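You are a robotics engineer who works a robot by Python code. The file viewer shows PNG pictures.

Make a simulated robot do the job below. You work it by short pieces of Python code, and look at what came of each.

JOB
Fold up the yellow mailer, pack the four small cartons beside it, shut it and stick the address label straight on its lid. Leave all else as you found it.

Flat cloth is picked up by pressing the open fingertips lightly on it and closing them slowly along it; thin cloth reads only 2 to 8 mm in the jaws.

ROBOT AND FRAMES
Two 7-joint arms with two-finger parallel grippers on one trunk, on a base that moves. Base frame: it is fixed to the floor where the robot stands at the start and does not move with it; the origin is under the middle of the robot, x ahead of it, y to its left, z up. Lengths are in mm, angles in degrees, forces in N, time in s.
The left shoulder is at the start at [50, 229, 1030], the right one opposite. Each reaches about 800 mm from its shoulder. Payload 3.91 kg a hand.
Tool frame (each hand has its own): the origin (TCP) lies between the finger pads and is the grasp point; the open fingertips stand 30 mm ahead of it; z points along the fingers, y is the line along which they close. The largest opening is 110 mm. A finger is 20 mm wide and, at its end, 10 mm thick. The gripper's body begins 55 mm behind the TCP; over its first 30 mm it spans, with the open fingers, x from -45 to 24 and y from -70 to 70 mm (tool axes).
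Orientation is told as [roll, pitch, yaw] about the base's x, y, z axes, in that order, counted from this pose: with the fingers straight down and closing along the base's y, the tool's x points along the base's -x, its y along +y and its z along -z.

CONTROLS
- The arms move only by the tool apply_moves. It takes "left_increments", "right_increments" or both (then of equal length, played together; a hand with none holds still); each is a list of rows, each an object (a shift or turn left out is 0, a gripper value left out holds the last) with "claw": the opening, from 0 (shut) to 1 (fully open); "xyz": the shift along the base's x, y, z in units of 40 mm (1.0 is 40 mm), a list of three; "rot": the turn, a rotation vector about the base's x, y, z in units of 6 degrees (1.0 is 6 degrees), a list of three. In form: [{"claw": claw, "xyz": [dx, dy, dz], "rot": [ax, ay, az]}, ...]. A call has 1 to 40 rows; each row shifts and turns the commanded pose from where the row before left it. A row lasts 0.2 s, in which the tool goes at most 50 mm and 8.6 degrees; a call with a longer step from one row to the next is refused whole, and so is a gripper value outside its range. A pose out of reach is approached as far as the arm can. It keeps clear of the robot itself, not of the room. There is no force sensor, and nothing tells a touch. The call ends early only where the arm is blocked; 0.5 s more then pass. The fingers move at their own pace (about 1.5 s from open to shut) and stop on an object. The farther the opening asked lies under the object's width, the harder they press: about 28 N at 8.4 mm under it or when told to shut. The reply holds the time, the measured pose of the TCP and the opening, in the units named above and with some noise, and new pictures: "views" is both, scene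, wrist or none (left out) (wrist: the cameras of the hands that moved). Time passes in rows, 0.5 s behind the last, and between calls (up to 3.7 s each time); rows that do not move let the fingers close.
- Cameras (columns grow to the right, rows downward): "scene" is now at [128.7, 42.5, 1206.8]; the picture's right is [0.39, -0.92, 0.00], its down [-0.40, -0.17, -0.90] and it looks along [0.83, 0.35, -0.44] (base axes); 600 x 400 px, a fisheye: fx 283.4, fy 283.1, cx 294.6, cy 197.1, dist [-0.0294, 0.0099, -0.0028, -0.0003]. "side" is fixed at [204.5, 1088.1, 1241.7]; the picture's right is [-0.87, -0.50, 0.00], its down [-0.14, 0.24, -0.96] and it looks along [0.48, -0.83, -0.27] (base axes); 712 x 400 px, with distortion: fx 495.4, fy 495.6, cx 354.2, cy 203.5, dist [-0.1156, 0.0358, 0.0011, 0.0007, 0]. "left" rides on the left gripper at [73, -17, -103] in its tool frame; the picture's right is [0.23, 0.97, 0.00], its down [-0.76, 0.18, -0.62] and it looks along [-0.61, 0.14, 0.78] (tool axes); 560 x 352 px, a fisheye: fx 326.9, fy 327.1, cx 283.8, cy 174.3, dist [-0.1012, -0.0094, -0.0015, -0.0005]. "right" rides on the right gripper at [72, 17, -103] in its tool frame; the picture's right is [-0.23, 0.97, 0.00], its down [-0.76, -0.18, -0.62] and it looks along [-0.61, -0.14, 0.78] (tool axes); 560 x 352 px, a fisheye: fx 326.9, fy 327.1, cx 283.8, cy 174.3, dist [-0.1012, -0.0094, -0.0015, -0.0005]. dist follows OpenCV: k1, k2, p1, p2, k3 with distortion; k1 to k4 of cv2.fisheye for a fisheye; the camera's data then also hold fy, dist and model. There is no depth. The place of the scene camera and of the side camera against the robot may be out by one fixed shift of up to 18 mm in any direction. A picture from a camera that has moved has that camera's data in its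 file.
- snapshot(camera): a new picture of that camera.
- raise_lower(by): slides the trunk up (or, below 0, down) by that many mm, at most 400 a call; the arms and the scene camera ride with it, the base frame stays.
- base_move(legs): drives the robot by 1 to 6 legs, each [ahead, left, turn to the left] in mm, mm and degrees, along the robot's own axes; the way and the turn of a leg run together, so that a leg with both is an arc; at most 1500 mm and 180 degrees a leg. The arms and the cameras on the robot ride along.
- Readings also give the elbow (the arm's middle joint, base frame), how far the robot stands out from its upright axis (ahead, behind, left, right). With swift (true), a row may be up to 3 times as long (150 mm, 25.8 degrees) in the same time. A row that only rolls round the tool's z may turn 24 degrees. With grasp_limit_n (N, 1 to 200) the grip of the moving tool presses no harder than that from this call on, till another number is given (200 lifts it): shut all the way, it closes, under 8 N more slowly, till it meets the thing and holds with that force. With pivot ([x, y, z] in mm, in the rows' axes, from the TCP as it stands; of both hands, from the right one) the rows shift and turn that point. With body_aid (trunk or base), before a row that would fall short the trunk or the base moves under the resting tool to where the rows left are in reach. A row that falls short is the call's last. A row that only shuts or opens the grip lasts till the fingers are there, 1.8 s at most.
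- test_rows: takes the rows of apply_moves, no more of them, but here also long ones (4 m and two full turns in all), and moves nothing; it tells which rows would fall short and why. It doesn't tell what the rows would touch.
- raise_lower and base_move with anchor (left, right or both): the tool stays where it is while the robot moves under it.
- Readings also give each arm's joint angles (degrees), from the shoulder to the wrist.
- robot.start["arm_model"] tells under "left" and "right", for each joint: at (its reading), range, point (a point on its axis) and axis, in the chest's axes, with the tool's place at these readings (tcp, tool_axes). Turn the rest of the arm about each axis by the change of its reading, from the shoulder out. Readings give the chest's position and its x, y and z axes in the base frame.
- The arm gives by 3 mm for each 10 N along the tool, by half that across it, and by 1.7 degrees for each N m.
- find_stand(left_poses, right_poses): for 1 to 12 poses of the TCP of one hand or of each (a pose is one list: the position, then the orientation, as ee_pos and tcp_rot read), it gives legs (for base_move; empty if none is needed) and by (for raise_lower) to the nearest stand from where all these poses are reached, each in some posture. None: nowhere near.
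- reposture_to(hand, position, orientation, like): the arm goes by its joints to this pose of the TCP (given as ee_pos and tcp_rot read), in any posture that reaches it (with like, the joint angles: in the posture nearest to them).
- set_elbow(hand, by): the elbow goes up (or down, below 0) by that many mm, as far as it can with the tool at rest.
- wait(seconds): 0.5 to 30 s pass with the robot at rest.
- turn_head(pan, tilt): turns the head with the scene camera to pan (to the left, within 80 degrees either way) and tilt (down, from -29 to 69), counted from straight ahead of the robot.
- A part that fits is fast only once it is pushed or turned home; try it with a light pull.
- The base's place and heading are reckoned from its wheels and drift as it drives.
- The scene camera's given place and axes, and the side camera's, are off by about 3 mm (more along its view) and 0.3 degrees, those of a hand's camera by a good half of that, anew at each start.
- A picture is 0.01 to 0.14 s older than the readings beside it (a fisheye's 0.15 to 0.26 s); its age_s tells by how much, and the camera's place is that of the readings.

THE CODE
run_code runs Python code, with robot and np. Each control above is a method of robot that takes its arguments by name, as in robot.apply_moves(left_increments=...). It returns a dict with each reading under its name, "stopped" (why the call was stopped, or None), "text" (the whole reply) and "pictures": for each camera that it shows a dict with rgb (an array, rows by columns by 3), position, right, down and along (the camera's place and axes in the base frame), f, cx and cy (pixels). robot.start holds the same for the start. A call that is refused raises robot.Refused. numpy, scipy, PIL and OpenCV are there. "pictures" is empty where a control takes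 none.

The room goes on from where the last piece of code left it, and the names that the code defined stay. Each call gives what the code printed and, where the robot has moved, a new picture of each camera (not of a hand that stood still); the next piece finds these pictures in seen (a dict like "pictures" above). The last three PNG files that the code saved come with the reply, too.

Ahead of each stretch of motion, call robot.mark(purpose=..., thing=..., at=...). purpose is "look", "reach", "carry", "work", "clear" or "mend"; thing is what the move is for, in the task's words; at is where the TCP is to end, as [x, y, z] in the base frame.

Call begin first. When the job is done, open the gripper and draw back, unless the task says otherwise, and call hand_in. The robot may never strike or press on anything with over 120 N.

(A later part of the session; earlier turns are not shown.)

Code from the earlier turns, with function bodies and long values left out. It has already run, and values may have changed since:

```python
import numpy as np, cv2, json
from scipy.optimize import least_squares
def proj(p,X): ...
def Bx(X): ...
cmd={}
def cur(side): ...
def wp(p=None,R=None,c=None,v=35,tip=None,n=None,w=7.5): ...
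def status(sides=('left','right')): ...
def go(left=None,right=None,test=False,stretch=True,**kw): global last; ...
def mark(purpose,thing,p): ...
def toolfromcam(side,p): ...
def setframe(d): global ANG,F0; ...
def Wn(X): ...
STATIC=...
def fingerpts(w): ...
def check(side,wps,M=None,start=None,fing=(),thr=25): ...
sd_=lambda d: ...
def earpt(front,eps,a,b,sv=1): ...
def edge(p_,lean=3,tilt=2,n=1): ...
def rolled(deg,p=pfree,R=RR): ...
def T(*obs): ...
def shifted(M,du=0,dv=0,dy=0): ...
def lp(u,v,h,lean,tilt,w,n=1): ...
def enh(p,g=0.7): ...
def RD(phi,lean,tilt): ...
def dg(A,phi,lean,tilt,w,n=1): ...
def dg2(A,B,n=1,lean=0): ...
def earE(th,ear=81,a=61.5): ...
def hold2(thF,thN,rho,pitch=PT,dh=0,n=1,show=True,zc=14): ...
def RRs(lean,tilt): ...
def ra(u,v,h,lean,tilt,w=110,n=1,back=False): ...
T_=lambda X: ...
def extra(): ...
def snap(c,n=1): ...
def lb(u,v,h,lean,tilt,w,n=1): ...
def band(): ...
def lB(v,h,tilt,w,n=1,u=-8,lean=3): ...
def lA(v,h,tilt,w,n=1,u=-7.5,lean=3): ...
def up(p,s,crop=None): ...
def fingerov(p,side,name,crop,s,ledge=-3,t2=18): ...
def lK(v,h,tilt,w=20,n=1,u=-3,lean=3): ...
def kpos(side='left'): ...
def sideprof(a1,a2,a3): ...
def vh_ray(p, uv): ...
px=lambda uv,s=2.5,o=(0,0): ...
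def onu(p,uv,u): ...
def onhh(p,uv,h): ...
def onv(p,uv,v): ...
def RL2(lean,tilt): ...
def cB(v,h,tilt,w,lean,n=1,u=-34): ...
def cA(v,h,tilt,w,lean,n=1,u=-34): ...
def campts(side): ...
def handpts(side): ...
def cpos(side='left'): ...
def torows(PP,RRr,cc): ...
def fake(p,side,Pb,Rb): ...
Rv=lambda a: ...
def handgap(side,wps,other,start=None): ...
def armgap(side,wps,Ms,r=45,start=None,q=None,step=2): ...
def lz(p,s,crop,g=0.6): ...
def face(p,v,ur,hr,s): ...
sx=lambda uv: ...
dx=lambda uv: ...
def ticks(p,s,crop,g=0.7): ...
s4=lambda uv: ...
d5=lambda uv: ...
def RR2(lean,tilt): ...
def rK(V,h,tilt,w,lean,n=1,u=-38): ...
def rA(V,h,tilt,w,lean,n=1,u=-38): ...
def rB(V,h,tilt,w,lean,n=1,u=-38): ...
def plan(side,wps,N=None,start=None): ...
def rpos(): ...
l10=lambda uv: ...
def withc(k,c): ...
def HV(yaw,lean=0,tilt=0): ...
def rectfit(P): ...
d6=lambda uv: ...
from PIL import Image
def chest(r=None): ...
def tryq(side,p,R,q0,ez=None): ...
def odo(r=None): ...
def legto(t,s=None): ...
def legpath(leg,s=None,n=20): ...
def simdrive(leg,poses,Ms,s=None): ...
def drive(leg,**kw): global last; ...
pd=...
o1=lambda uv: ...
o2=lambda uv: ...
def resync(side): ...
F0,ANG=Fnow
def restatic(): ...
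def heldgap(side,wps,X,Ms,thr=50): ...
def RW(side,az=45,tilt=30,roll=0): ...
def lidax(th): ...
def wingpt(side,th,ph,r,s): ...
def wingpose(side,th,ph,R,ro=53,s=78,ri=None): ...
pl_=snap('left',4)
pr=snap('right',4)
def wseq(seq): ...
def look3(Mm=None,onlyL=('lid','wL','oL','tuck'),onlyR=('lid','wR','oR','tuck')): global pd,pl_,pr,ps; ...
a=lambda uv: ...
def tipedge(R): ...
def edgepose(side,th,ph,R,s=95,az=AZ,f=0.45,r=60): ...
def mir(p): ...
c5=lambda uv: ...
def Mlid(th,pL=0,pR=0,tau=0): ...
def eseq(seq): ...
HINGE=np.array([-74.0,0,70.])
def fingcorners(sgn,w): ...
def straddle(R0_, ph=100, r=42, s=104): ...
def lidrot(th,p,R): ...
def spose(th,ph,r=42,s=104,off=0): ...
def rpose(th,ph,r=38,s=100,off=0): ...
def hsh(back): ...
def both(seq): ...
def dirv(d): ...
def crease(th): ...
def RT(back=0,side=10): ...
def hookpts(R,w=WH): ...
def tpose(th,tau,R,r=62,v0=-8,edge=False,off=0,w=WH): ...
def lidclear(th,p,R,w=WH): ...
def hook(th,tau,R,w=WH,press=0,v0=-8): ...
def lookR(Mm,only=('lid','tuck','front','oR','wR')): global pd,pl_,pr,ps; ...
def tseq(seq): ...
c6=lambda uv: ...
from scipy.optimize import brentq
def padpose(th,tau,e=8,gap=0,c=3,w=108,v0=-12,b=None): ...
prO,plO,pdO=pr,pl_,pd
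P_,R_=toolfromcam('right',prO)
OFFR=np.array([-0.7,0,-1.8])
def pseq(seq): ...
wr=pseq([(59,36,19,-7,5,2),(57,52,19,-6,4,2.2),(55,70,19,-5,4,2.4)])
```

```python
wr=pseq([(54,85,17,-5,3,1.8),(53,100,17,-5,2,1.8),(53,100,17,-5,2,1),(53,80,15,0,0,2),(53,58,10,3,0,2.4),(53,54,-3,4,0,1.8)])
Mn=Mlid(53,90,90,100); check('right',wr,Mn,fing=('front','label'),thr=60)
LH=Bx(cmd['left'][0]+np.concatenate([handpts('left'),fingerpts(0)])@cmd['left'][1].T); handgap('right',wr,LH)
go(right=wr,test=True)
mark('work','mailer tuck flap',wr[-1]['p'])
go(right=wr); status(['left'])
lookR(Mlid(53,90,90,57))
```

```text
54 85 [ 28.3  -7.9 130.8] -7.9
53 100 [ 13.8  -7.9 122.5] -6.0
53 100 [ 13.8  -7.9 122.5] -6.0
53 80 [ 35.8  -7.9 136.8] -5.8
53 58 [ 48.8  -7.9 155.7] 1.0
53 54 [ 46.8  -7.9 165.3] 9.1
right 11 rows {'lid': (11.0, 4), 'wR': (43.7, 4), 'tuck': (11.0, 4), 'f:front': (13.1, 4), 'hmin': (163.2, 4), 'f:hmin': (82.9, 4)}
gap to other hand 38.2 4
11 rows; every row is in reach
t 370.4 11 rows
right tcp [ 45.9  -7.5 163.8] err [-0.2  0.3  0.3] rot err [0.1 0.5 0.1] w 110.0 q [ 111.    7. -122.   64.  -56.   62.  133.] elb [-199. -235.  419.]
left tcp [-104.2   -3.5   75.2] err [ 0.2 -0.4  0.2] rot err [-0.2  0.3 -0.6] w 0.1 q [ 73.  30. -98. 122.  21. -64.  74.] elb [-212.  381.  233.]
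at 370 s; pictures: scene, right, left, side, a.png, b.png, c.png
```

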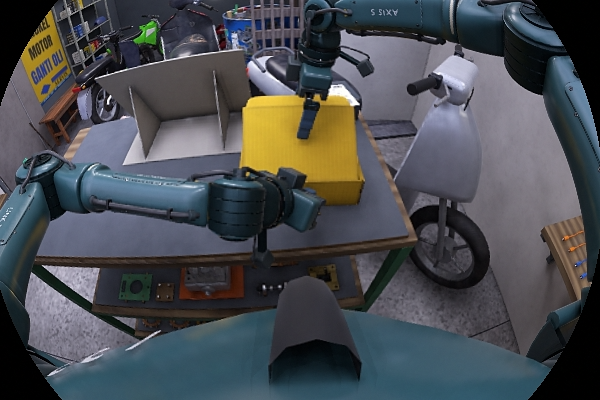

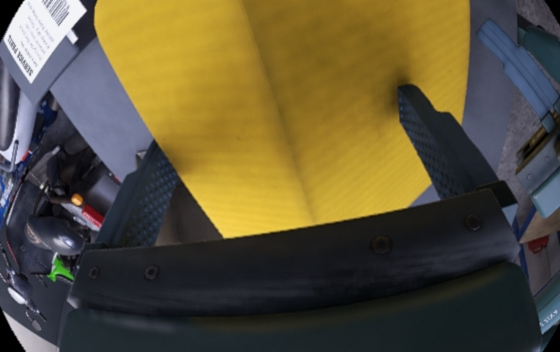

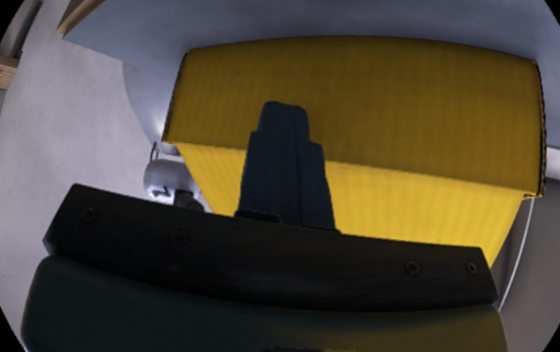

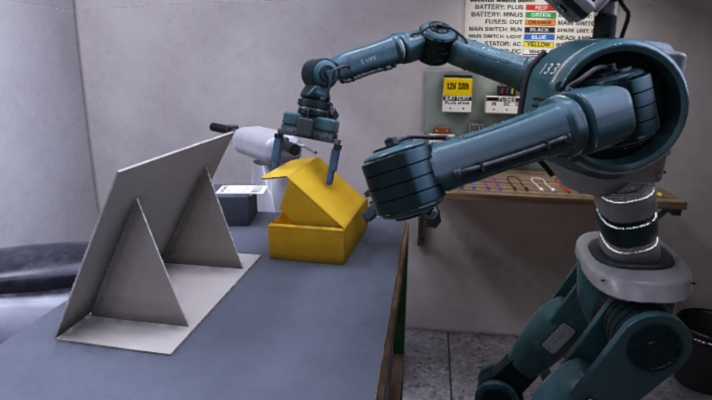

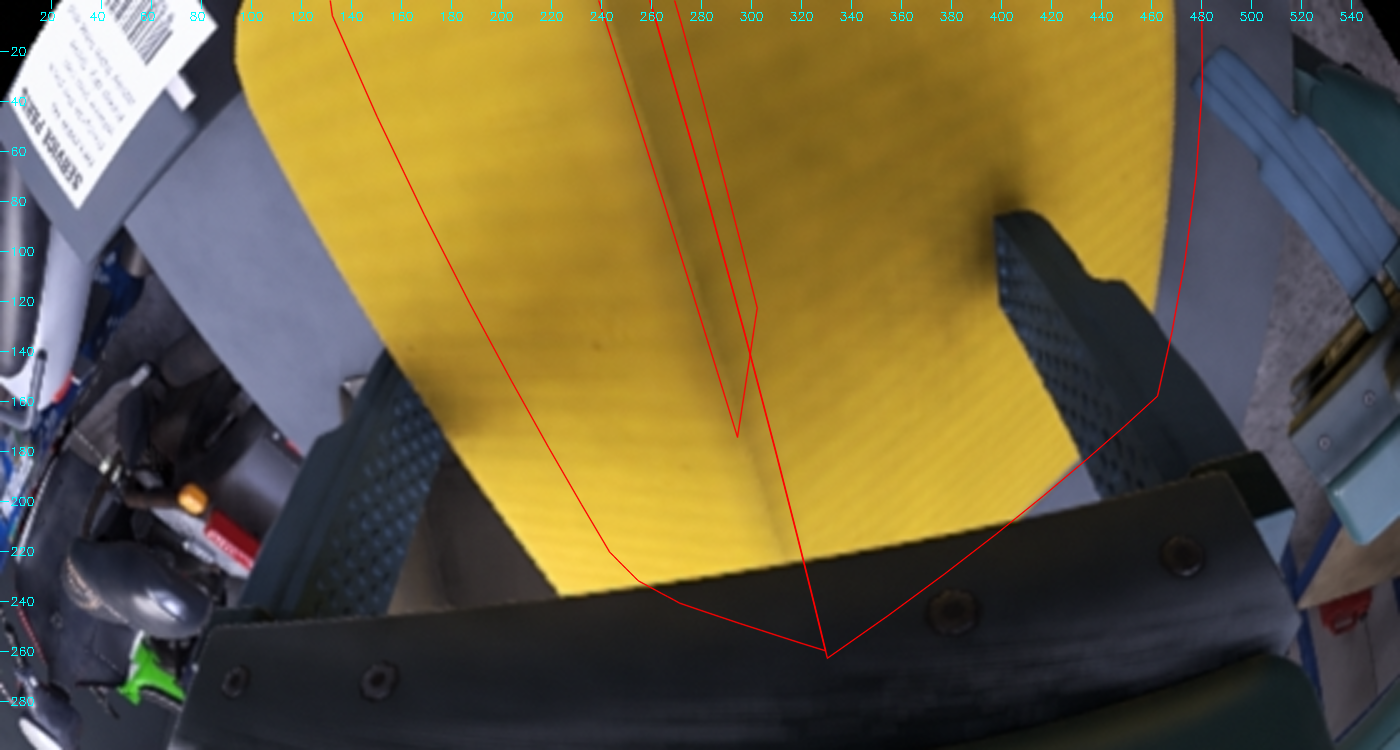

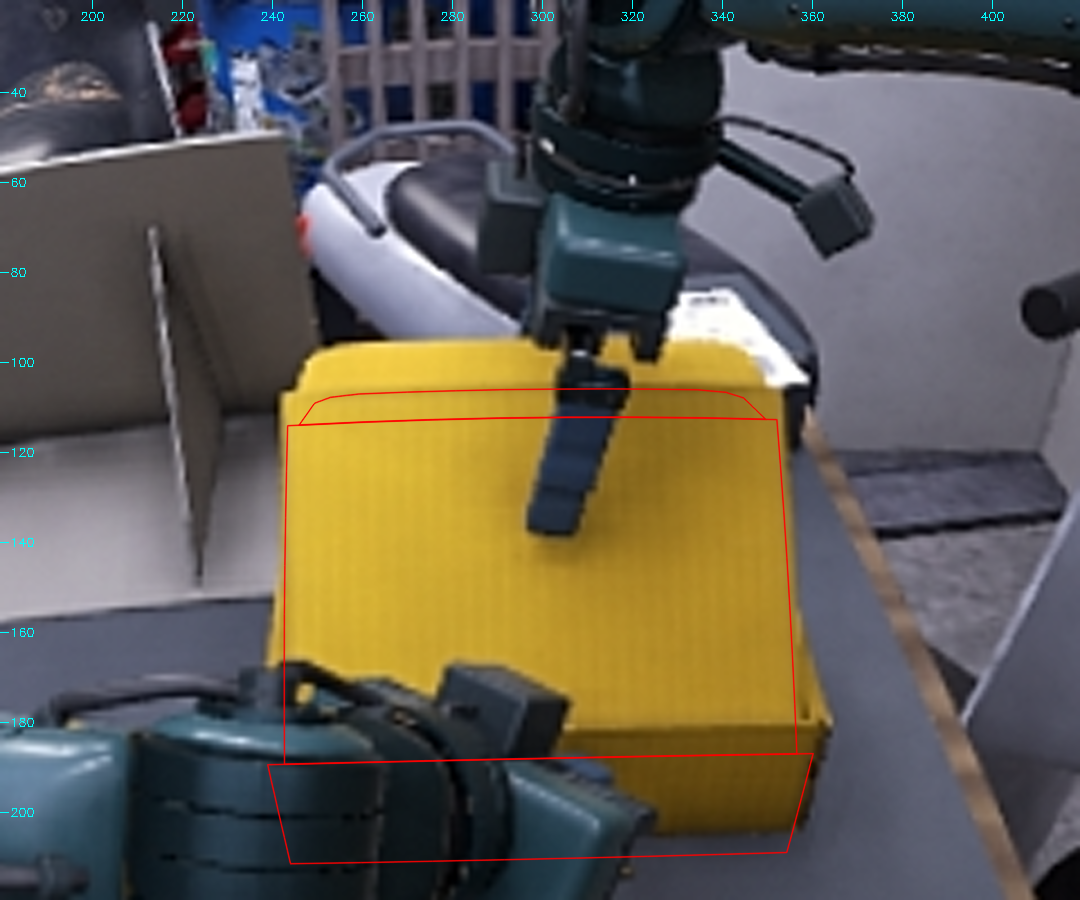

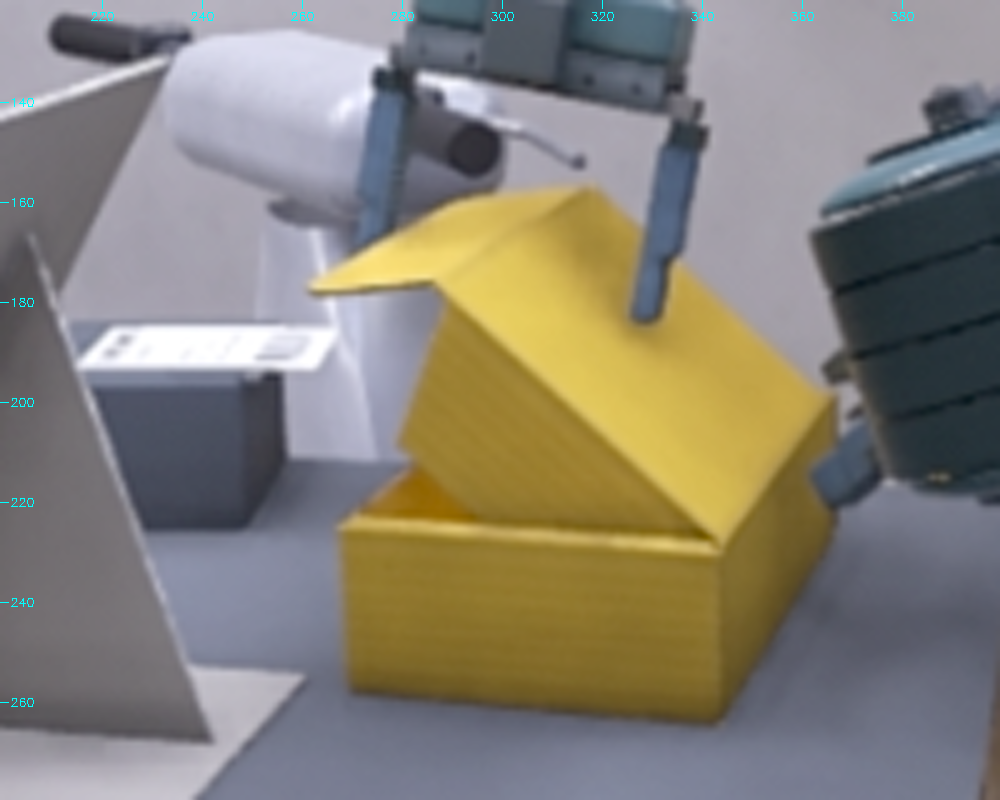

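```python
prP,plP,pdP2=pr,pl_,pd
print('back wall foot',onhh(plP,(190,49),1.5),onhh(plP,(350,37),1.5),onhh(plP,(537,61),1.5))
# side camera, calibrated on the mailer's own left wall
def sidefit(pic,corners,pts):
    X=np.array([[74,115.4,1.5],[-74,115.4,1.5],[74,114,72],[-74,114,72]],float)
    f=lambda d:np.concatenate([proj(pic,Wn(x+[d[0],d[1],d[2]]))[0]-c6(c) for x,c in zip(X,corners)]+[[0.02*d[1]]])
    s=least_squares(f,[0,0,0]); d=s.x; print('offset',np.round(d,1),'res',np.round(s.fun,1))
    return [np.round(onv(pic,c6(uv),v+d[1])-d,1) for uv,v in pts]
o=sidefit(pdP2,[(352,691),(720,722),(341,526),(718,548)],[((440,286),105),((312,289),92),((722,540),105),((400,443),106)])
print(o); C_,E_,H_=o[0],o[1],o[2]
print('theta',np.degrees(np.arctan2(C_[0]-H_[0],C_[2]-H_[2])),'tuck dir',np.degrees(np.arctan2(E_[0]-C_[0],E_[2]-C_[2])))
P_,R_=toolfromcam('right',prP); Rb_=F0[1]@R_; print('fingers',[np.round(Bx(P_)+x,1) for x in hookpts(Rb_,110)])
```

```text
back wall foot [ -69.4 -113.7    1.5] [-68.    3.9   1.5] [-71.  115.    1.5]
offset [ 1.8  4.8 10. ] res [-0.   0.2 -0.5  0.9  0.6 -1.2 -0.1  0.1  0.1]
[array([ 34.7, 105. , 164. ]), array([ 92.2,  92. , 157.1]), array([-73.5, 105. ,  72.3]), array([ 52.9, 106. , 101.9])]
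theta 49.71856987413218 tuck dir 96.84277341263095
fingers [array([107. , -11.1, 142.5]), array([115.9, -11.1, 143.9]), array([ -2.8, -11.2, 126.1])]
at 370 s; pictures: none, as the robot has not moved
```

```python
setframe([5,0.5,0]); SB={k:Bx(v) for k,v in STATIC.items()}
OFFR=np.array([0.2,0,-0.5]); WH=74.
def cornerpose(th,tau,d,c,w=WH,off=0,v0=-12):
    b=brentq(lambda b:lidclear(th,tpose(th,tau,RT(b),d,v0,off=off,w=w),RT(b),w)-c,-40,45)
    return tpose(th,tau,RT(b),d,v0,off=off,w=w),RT(b),b
p,R,b=padpose(49,46,6,5,0); wr=[wp(p+OFFR,R,108,n=1.6)]; print(np.round(p),b)
p,R,b=padpose(49,45,-6,3,0); wr.append(wp(p+OFFR,R,108,n=1.6)); print(np.round(p),b)
for th,tau,d,c,off,dl,n,cl in ((49,46,62,2,4,0,1,WH),(49,46,55,2,2,0,3,WH),(49,68,53,4,0,2,2.2,WH),(50,90,50,4,0,8,2.4,WH),(50,112,46,1,0,13,2.6,WH)):
    p,R,b=cornerpose(th,tau,d,c,w=(95 if n==1 else WH),off=off); p=p+[-dl,0,0]; wr.append(wp(p+OFFR,R,cl,n=n)); print(th,tau,np.round(p),round(b,1))
go(right=wr,test=True)
mark('work','mailer tuck flap',wr[-1]['p'])
go(right=wr); status(['left'])
lookR({k:v+[-9,0,0] for k,v in Mlid(50,90,90,112).items()})
```

```text
[ 44.  -8. 175.] 11.374729380810559
[ 37.  -8. 180.] 18.896038019302274
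49 46 [ 44.  -8. 185.] 13.6
49 46 [ 49.  -8. 190.] 8.2
49 68 [ 47.  -8. 177.] -5.1
50 90 [ 30.  -8. 162.] -7.6
50 112 [  1.  -8. 150.] 2.6
15 rows; every row is in reach
t 373.8 15 rows
right tcp [  4.1  -8.4 149.1] err [ 2.7 -0.5 -0.1] rot err [ 0.2 -0.6  0.2] w 74.7 q [ 111.   10. -122.   72.  -55.   62.  138.] elb [-206. -247.  422.]
left tcp [-109.    -3.9   74.7] err [ 0.3 -0.3 -0.3] rot err [-0.2  0.2 -0.5] w 0.1 q [ 73.  30. -98. 122.  21. -64.  74.] elb [-217.  380.  233.]
at 374 s; pictures: scene, right, side, a.png, b.png, c.png
```

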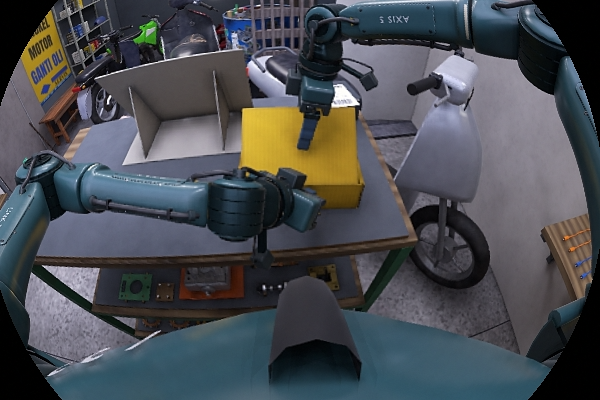

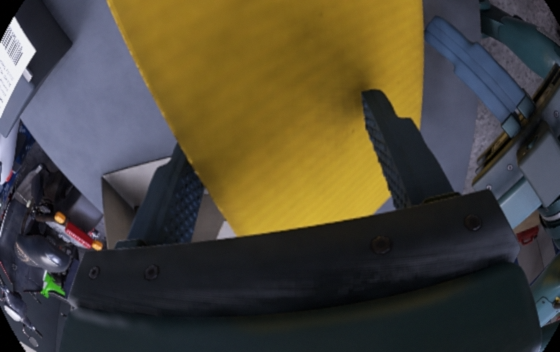

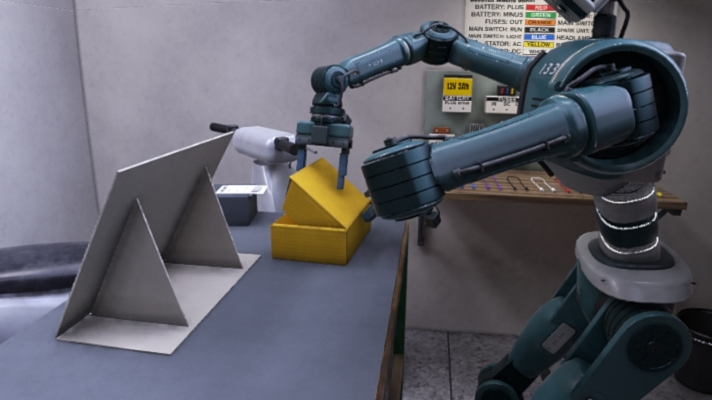

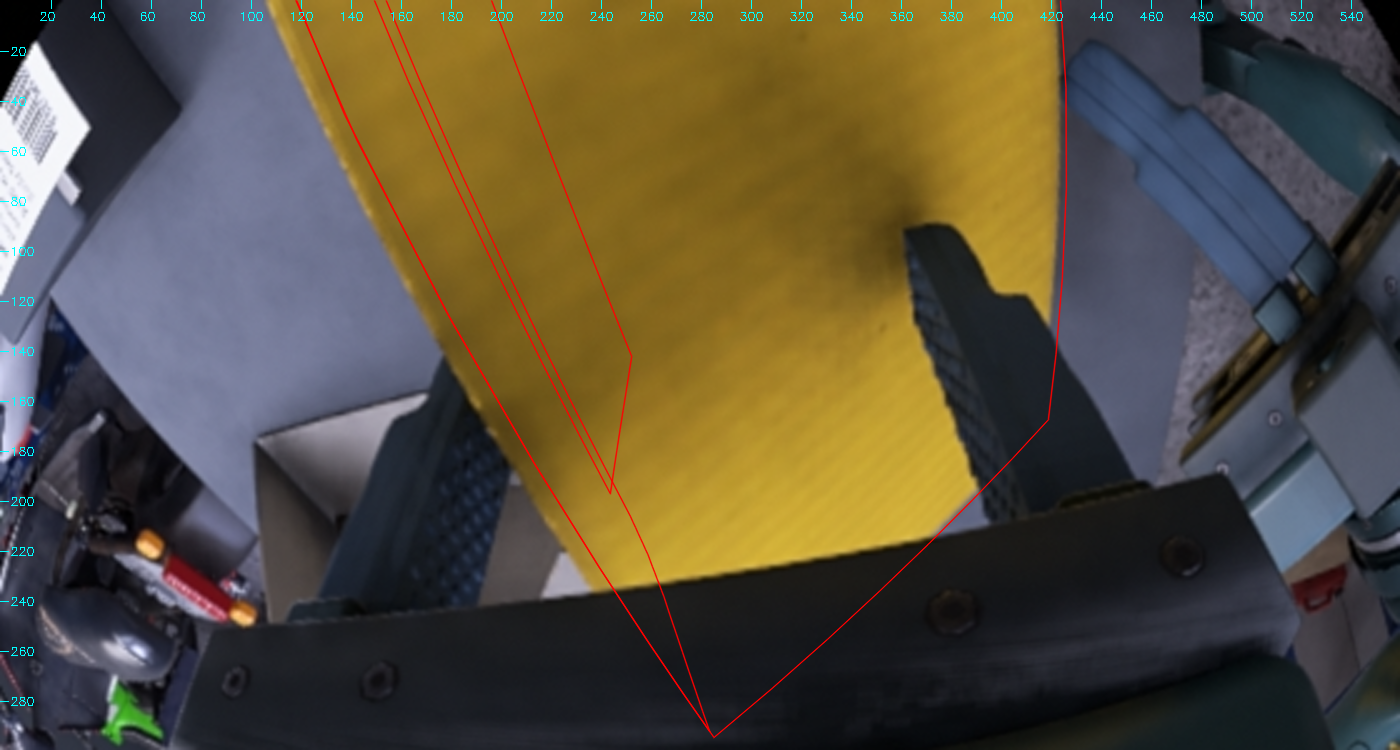

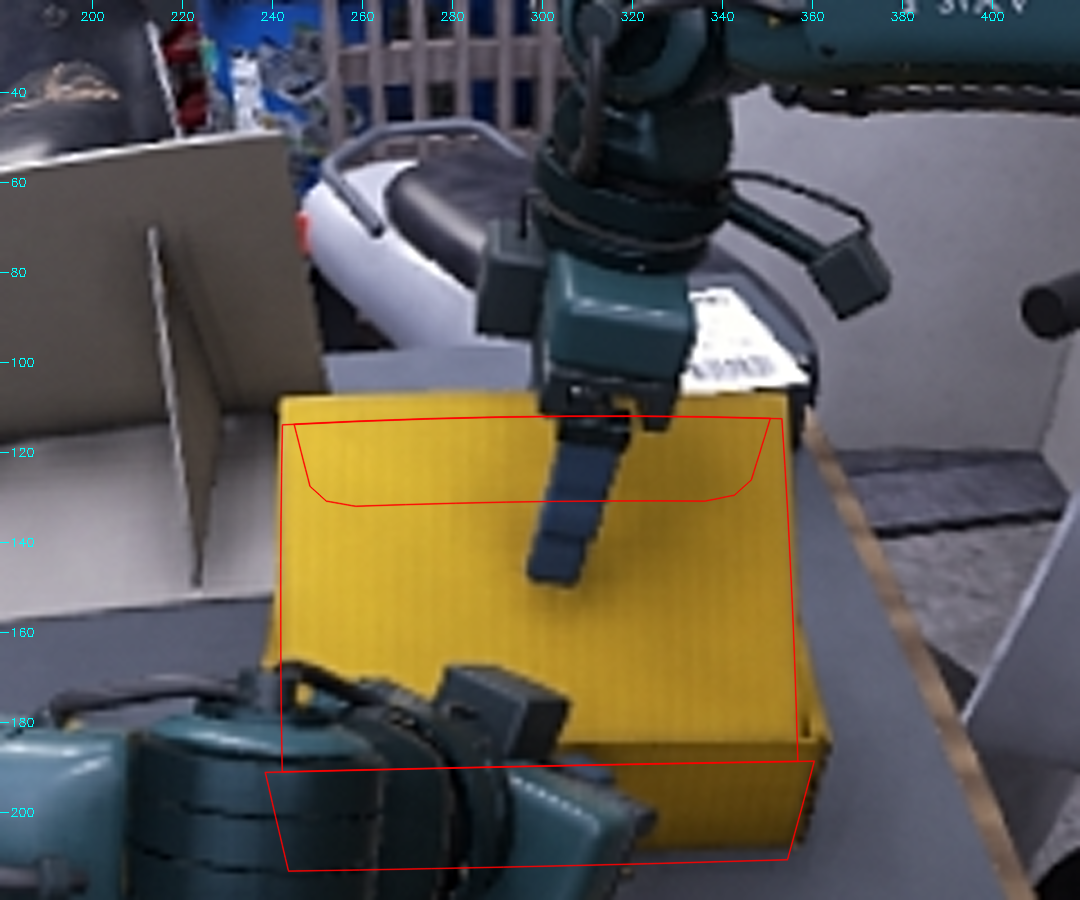

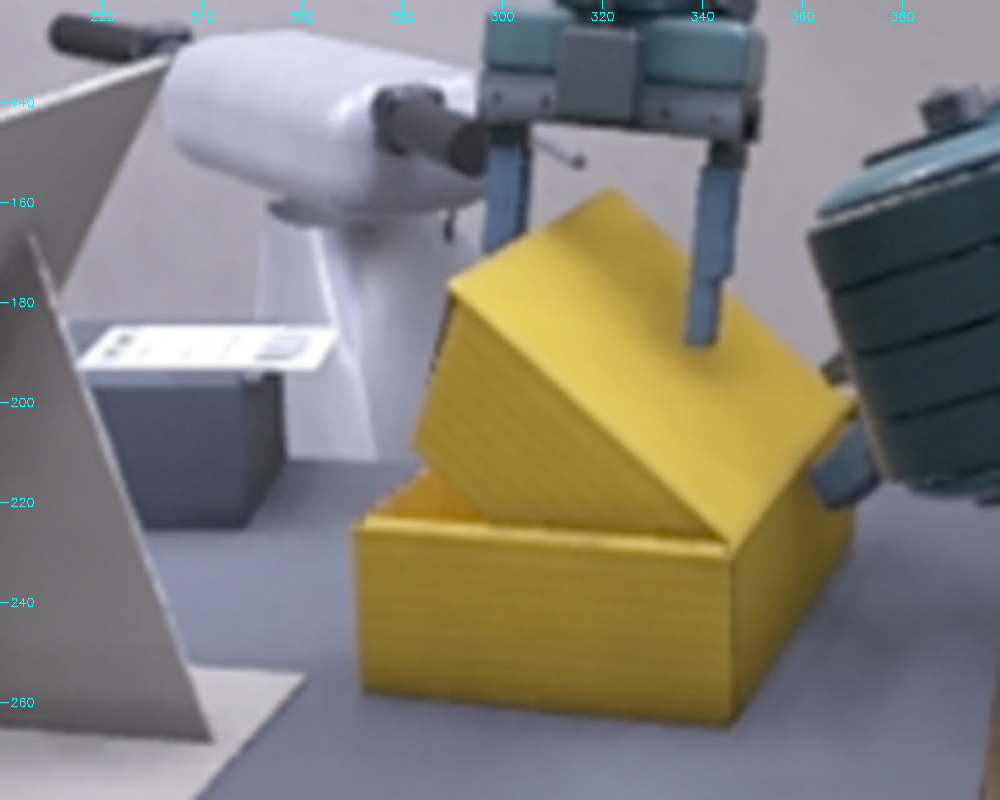

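```python
prQ,plQ,pdQ=pr,pl_,pd
Image.fromarray(ticks(pdQ,10,(265,150,365,240))).save('a.png')
o=sidefit(pdQ,[(364,691),(733,724),(354,527),(731,549)],[((450,285),105),((733,541),105),((414,443),106),((427,378),100)])
print(o); C_,H_=o[0],o[1]
print('theta',np.degrees(np.arctan2(C_[0]-H_[0],C_[2]-H_[2])))
P_,R_=toolfromcam('right',prQ); Rb_=F0[1]@R_; FP=[np.round(Bx(P_)+x,1) for x in hookpts(Rb_,74.7)]; print('fingers',FP)
for uv in ((270,0),(445,357),(588,585)): print([np.round(onhh(prQ,px(uv),h),1) for h in (164,167)])
Image.fromarray(up(enh(plQ,0.8),2)).save('b.png')
```

```text
offset [-8.   3.4  9.7] res [ 0.   0.4 -0.5  0.7  0.6 -1.2 -0.1  0.1  0.1]
[array([ 35.8, 105. , 164.7]), array([-72.7, 105. ,  72.3]), array([ 52.3, 106. , 102.3]), array([ 48.3, 100. , 126.7])]
theta 49.58185586440811
fingers [array([ 42.2, -11.1, 120.3]), array([ 51.2, -11.1, 120.8]), array([-33.4, -11.1, 116.3])]
[array([ 30.4, -92.6, 164. ]), array([ 28.4, -92.9, 167. ])]
[array([ 31.3, -38. , 164. ]), array([ 29.2, -40.5, 167. ])]
[array([ 31.7,  19.8, 164. ]), array([ 29.7,  15. , 167. ])]
at 374 s; pictures: a.png, b.png
```

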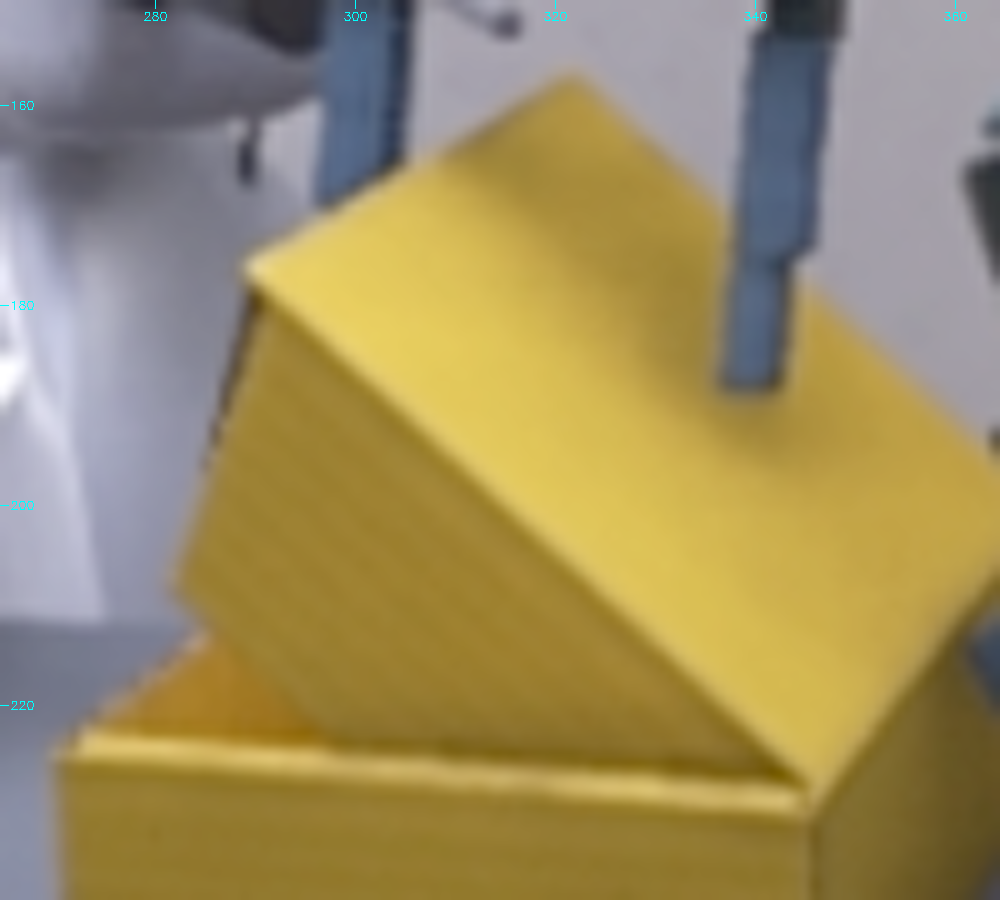

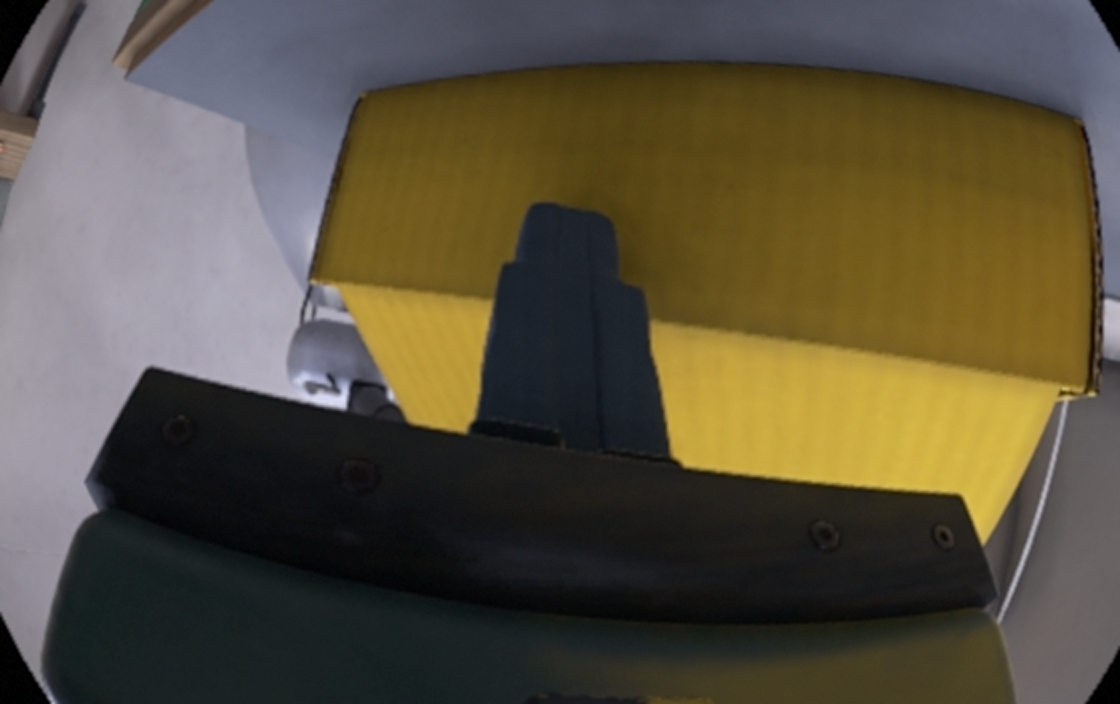

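```python
setframe([-6,0,0]); SB={k:Bx(v) for k,v in STATIC.items()}
p0,Rq=cur('right'); dl=np.array([2.5,0,0])
wr=[]
for d,n in ((7,2),(14,2),(21,2.5)):
    p,R=lidrot(d,p0+dl,Rq); wr.append(wp(p-dl+[1.0*d/21,0,0],R,WH,n=n)); print(np.round(wr[-1]['p']),[np.round(p+x,1) for x in hookpts(R,74.7)])
go(right=wr,test=True)
mark('work','mailer tuck flap',wr[-1]['p'])
go(right=wr); status(['left'])
lookR(Mlid(70.5,90,90,113))
```

```text
[ 17.  -8. 138.] [array([ 54.2, -12. , 104.4]), array([ 63.2, -12. , 103.7]), array([-21.3, -12. , 110.2])]
[ 25.  -8. 127.] [array([ 57.4, -12. ,  88.5]), array([ 66.3, -12. ,  86.7]), array([-16.8, -12. , 103.5])]
[ 31.  -8. 114.] [array([ 58.7, -12. ,  72.3]), array([ 67.2, -12. ,  69.5]), array([-13.1, -12. ,  96.2])]
7 rows; every row is in reach
t 375.7 7 rows
right tcp [ 32.8  -8.9 112.7] err [ 1.7 -1.1 -1.2] rot err [ 0.4 -0.5  0. ] w 74.8 q [  93.   -7. -119.   24.  -45.   93.  118.] elb [-185. -163.  327.]
left tcp [-103.    -3.9   74.9] err [ 0.3 -0.3 -0.1] rot err [-0.1  0.2 -0.4] w 0.1 q [ 73.  30. -98. 122.  21. -64.  74.] elb [-211.  380.  233.]
at 376 s; pictures: scene, right, side, a.png, b.png, c.png
```

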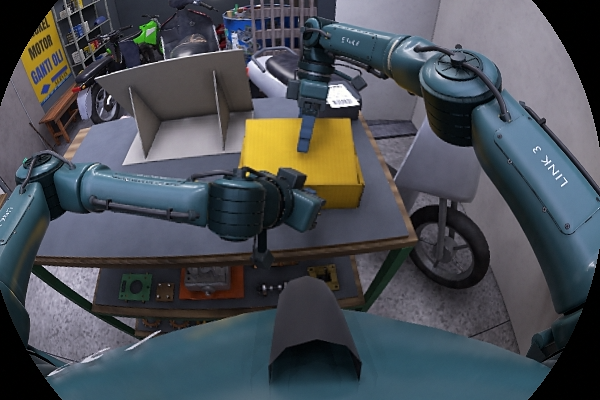

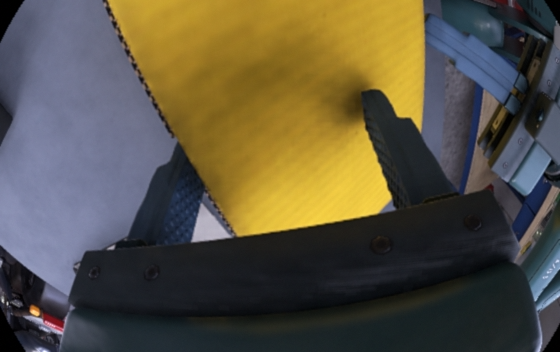

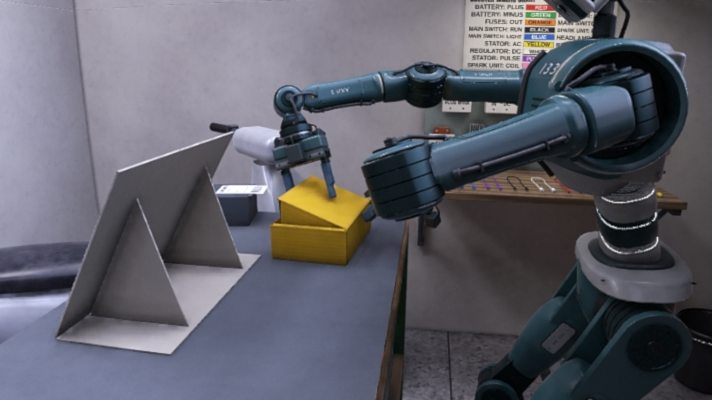

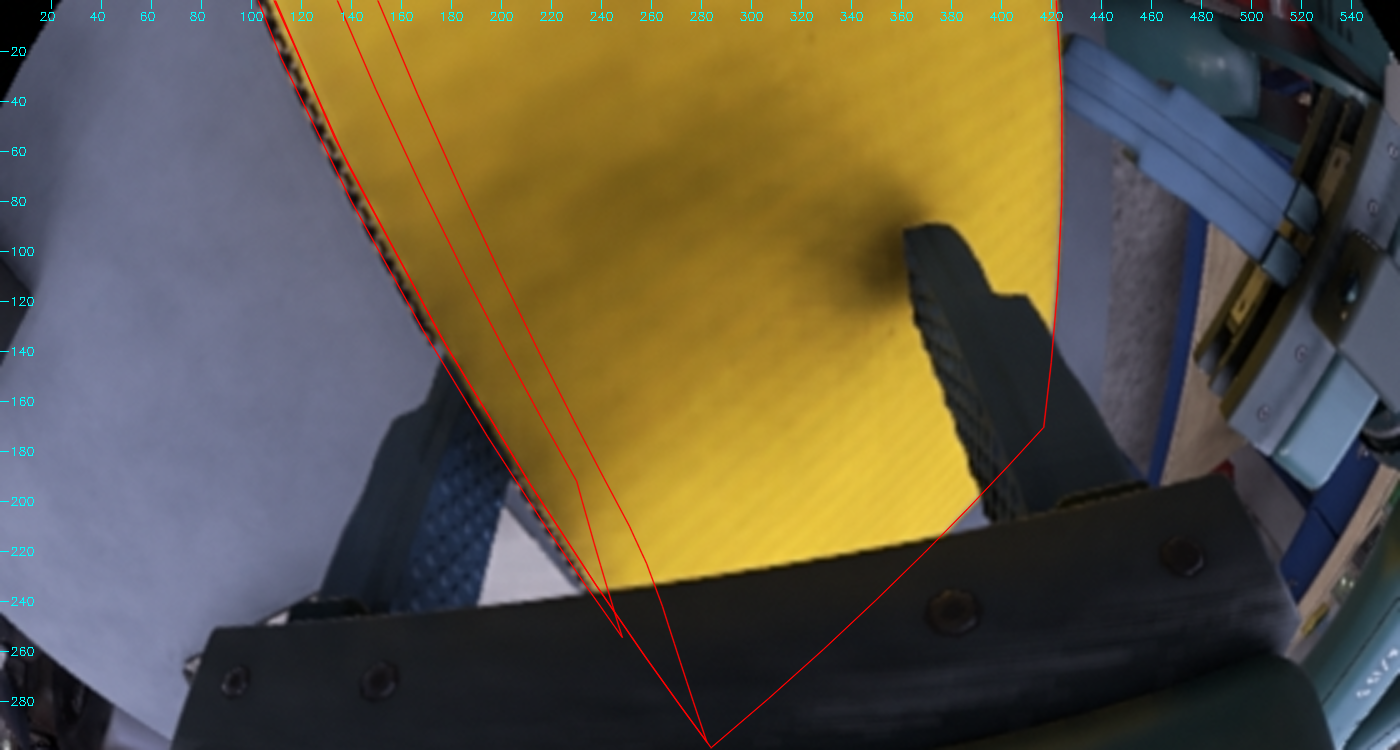

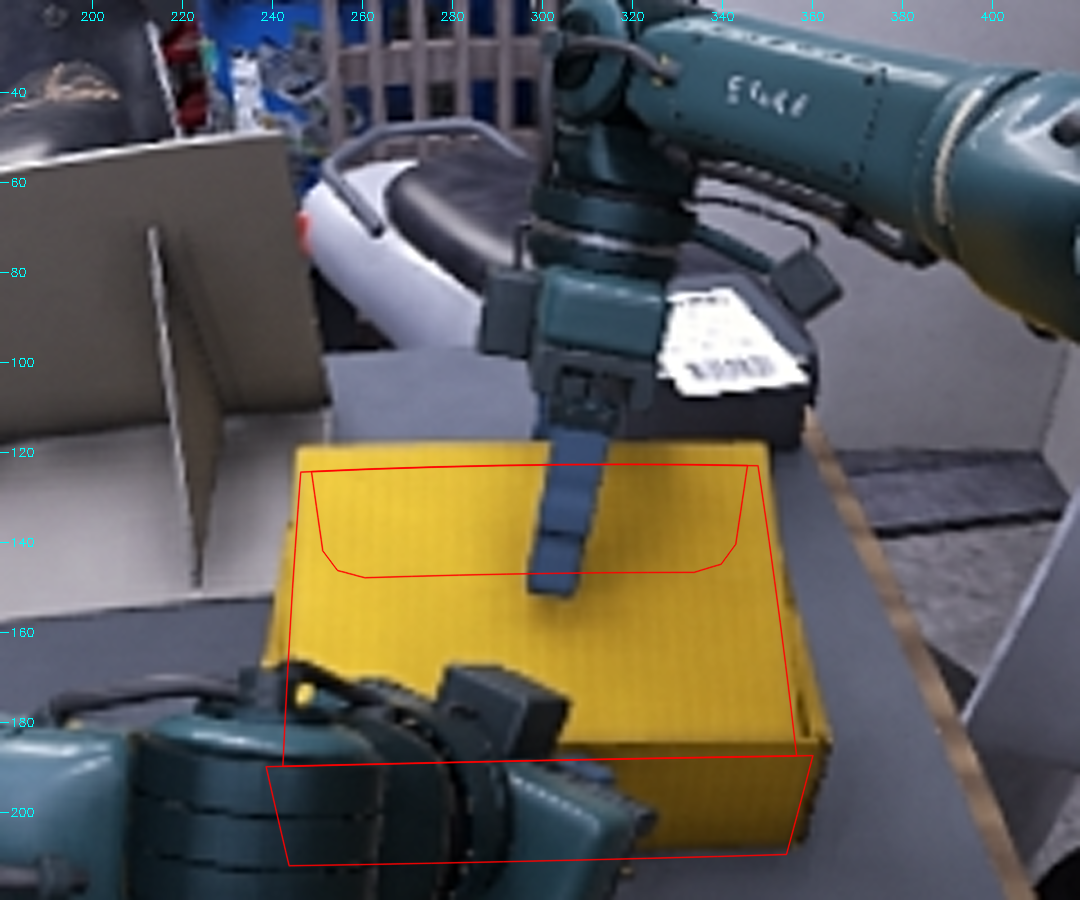

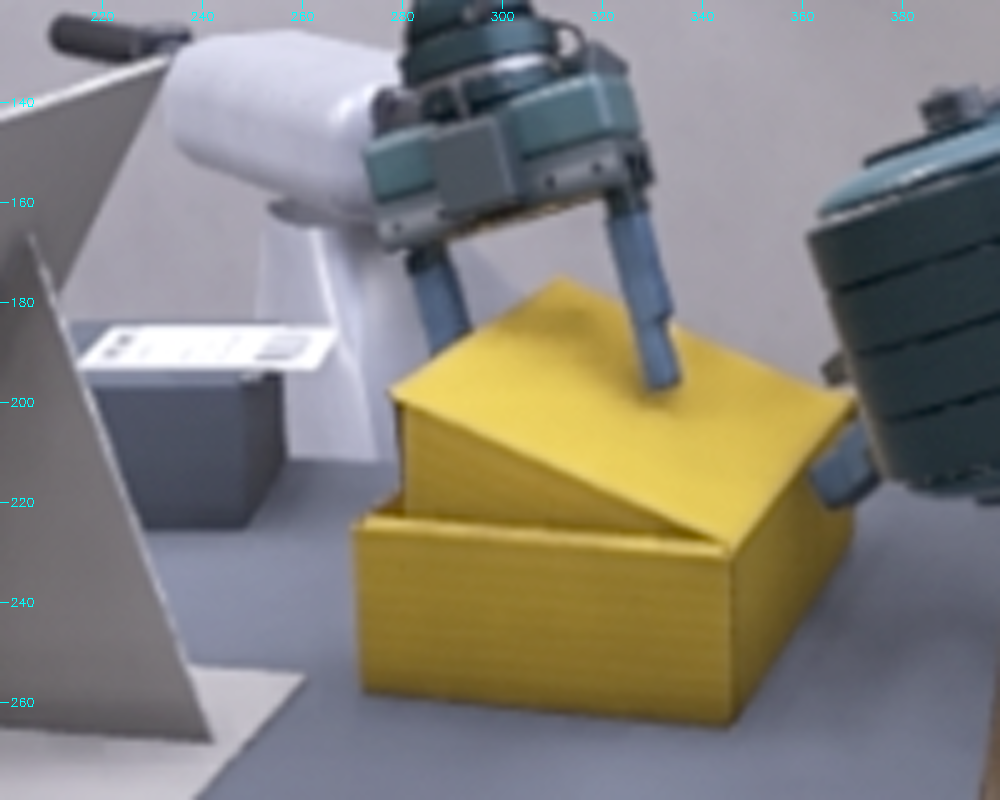

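```python
def nearpose(th,s,b,press=0):
    es,en=lidax(th); X=HINGE+s*es-1.4*en+[0,-12,0]; R=RT(b); return X-hookpts(R,74.5)[2]+[0,0,-press],R
wr=[]
for th,s,b,pr_,n in ((70.5,70,-12,1,1.5),(73,78,-5,2,1.6),(82,80,3,4,2.2),(90,80,8,5,2.2),(90,80,8,8,1.5)):
    p,R=nearpose(th,s,b,pr_); wr.append(wp(p,R,WH,n=n)); print(np.round(p),[np.round(p+x,1) for x in hookpts(R,74.5)])
go(right=wr,test=True)
mark('work','mailer lid',wr[-1]['p'])
go(right=wr); status(['left'])
lookR(Mlid(90,90,90,90))
```

```text
[ 35.  -8. 116.] [array([ 65.4, -12. ,  78. ]), array([ 74.2, -12. ,  76.1]), array([ -8.5, -12. ,  93.7])]
[ 41.  -8. 120.] [array([ 75.4, -12. ,  85.6]), array([ 84.4, -12. ,  84.8]), array([  0.2, -12. ,  92.1])]
[ 41.  -8. 112.] [array([ 80.4, -12. ,  82.5]), array([ 89.4, -12. ,  82.9]), array([  5. , -12. ,  78.5])]
[ 39.  -8. 103.] [array([ 80.8, -12. ,  76.9]), array([ 89.7, -12. ,  78.2]), array([  6. , -12. ,  66.4])]
[ 39.  -8. 100.] [array([ 80.8, -12. ,  73.9]), array([ 89.7, -12. ,  75.2]), array([  6. , -12. ,  63.4])]
9 rows; every row is in reach
t 377.6 9 rows
right tcp [ 39.5  -8.8 105.1] err [ 0.4 -1.   5.6] rot err [0.3 0.5 0. ] w 74.7 q [ 106.    6. -126.   66.  -57.   55.  135.] elb [-189. -234.  397.]
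left tcp [-103.3   -3.8   75.2] err [ 0.1 -0.2  0.2] rot err [-0.2  0.1 -0.4] w 0.1 q [ 73.  30. -98. 122.  21. -64.  74.] elb [-211.  380.  233.]
at 378 s; pictures: scene, right, side, a.png, b.png, c.png
```

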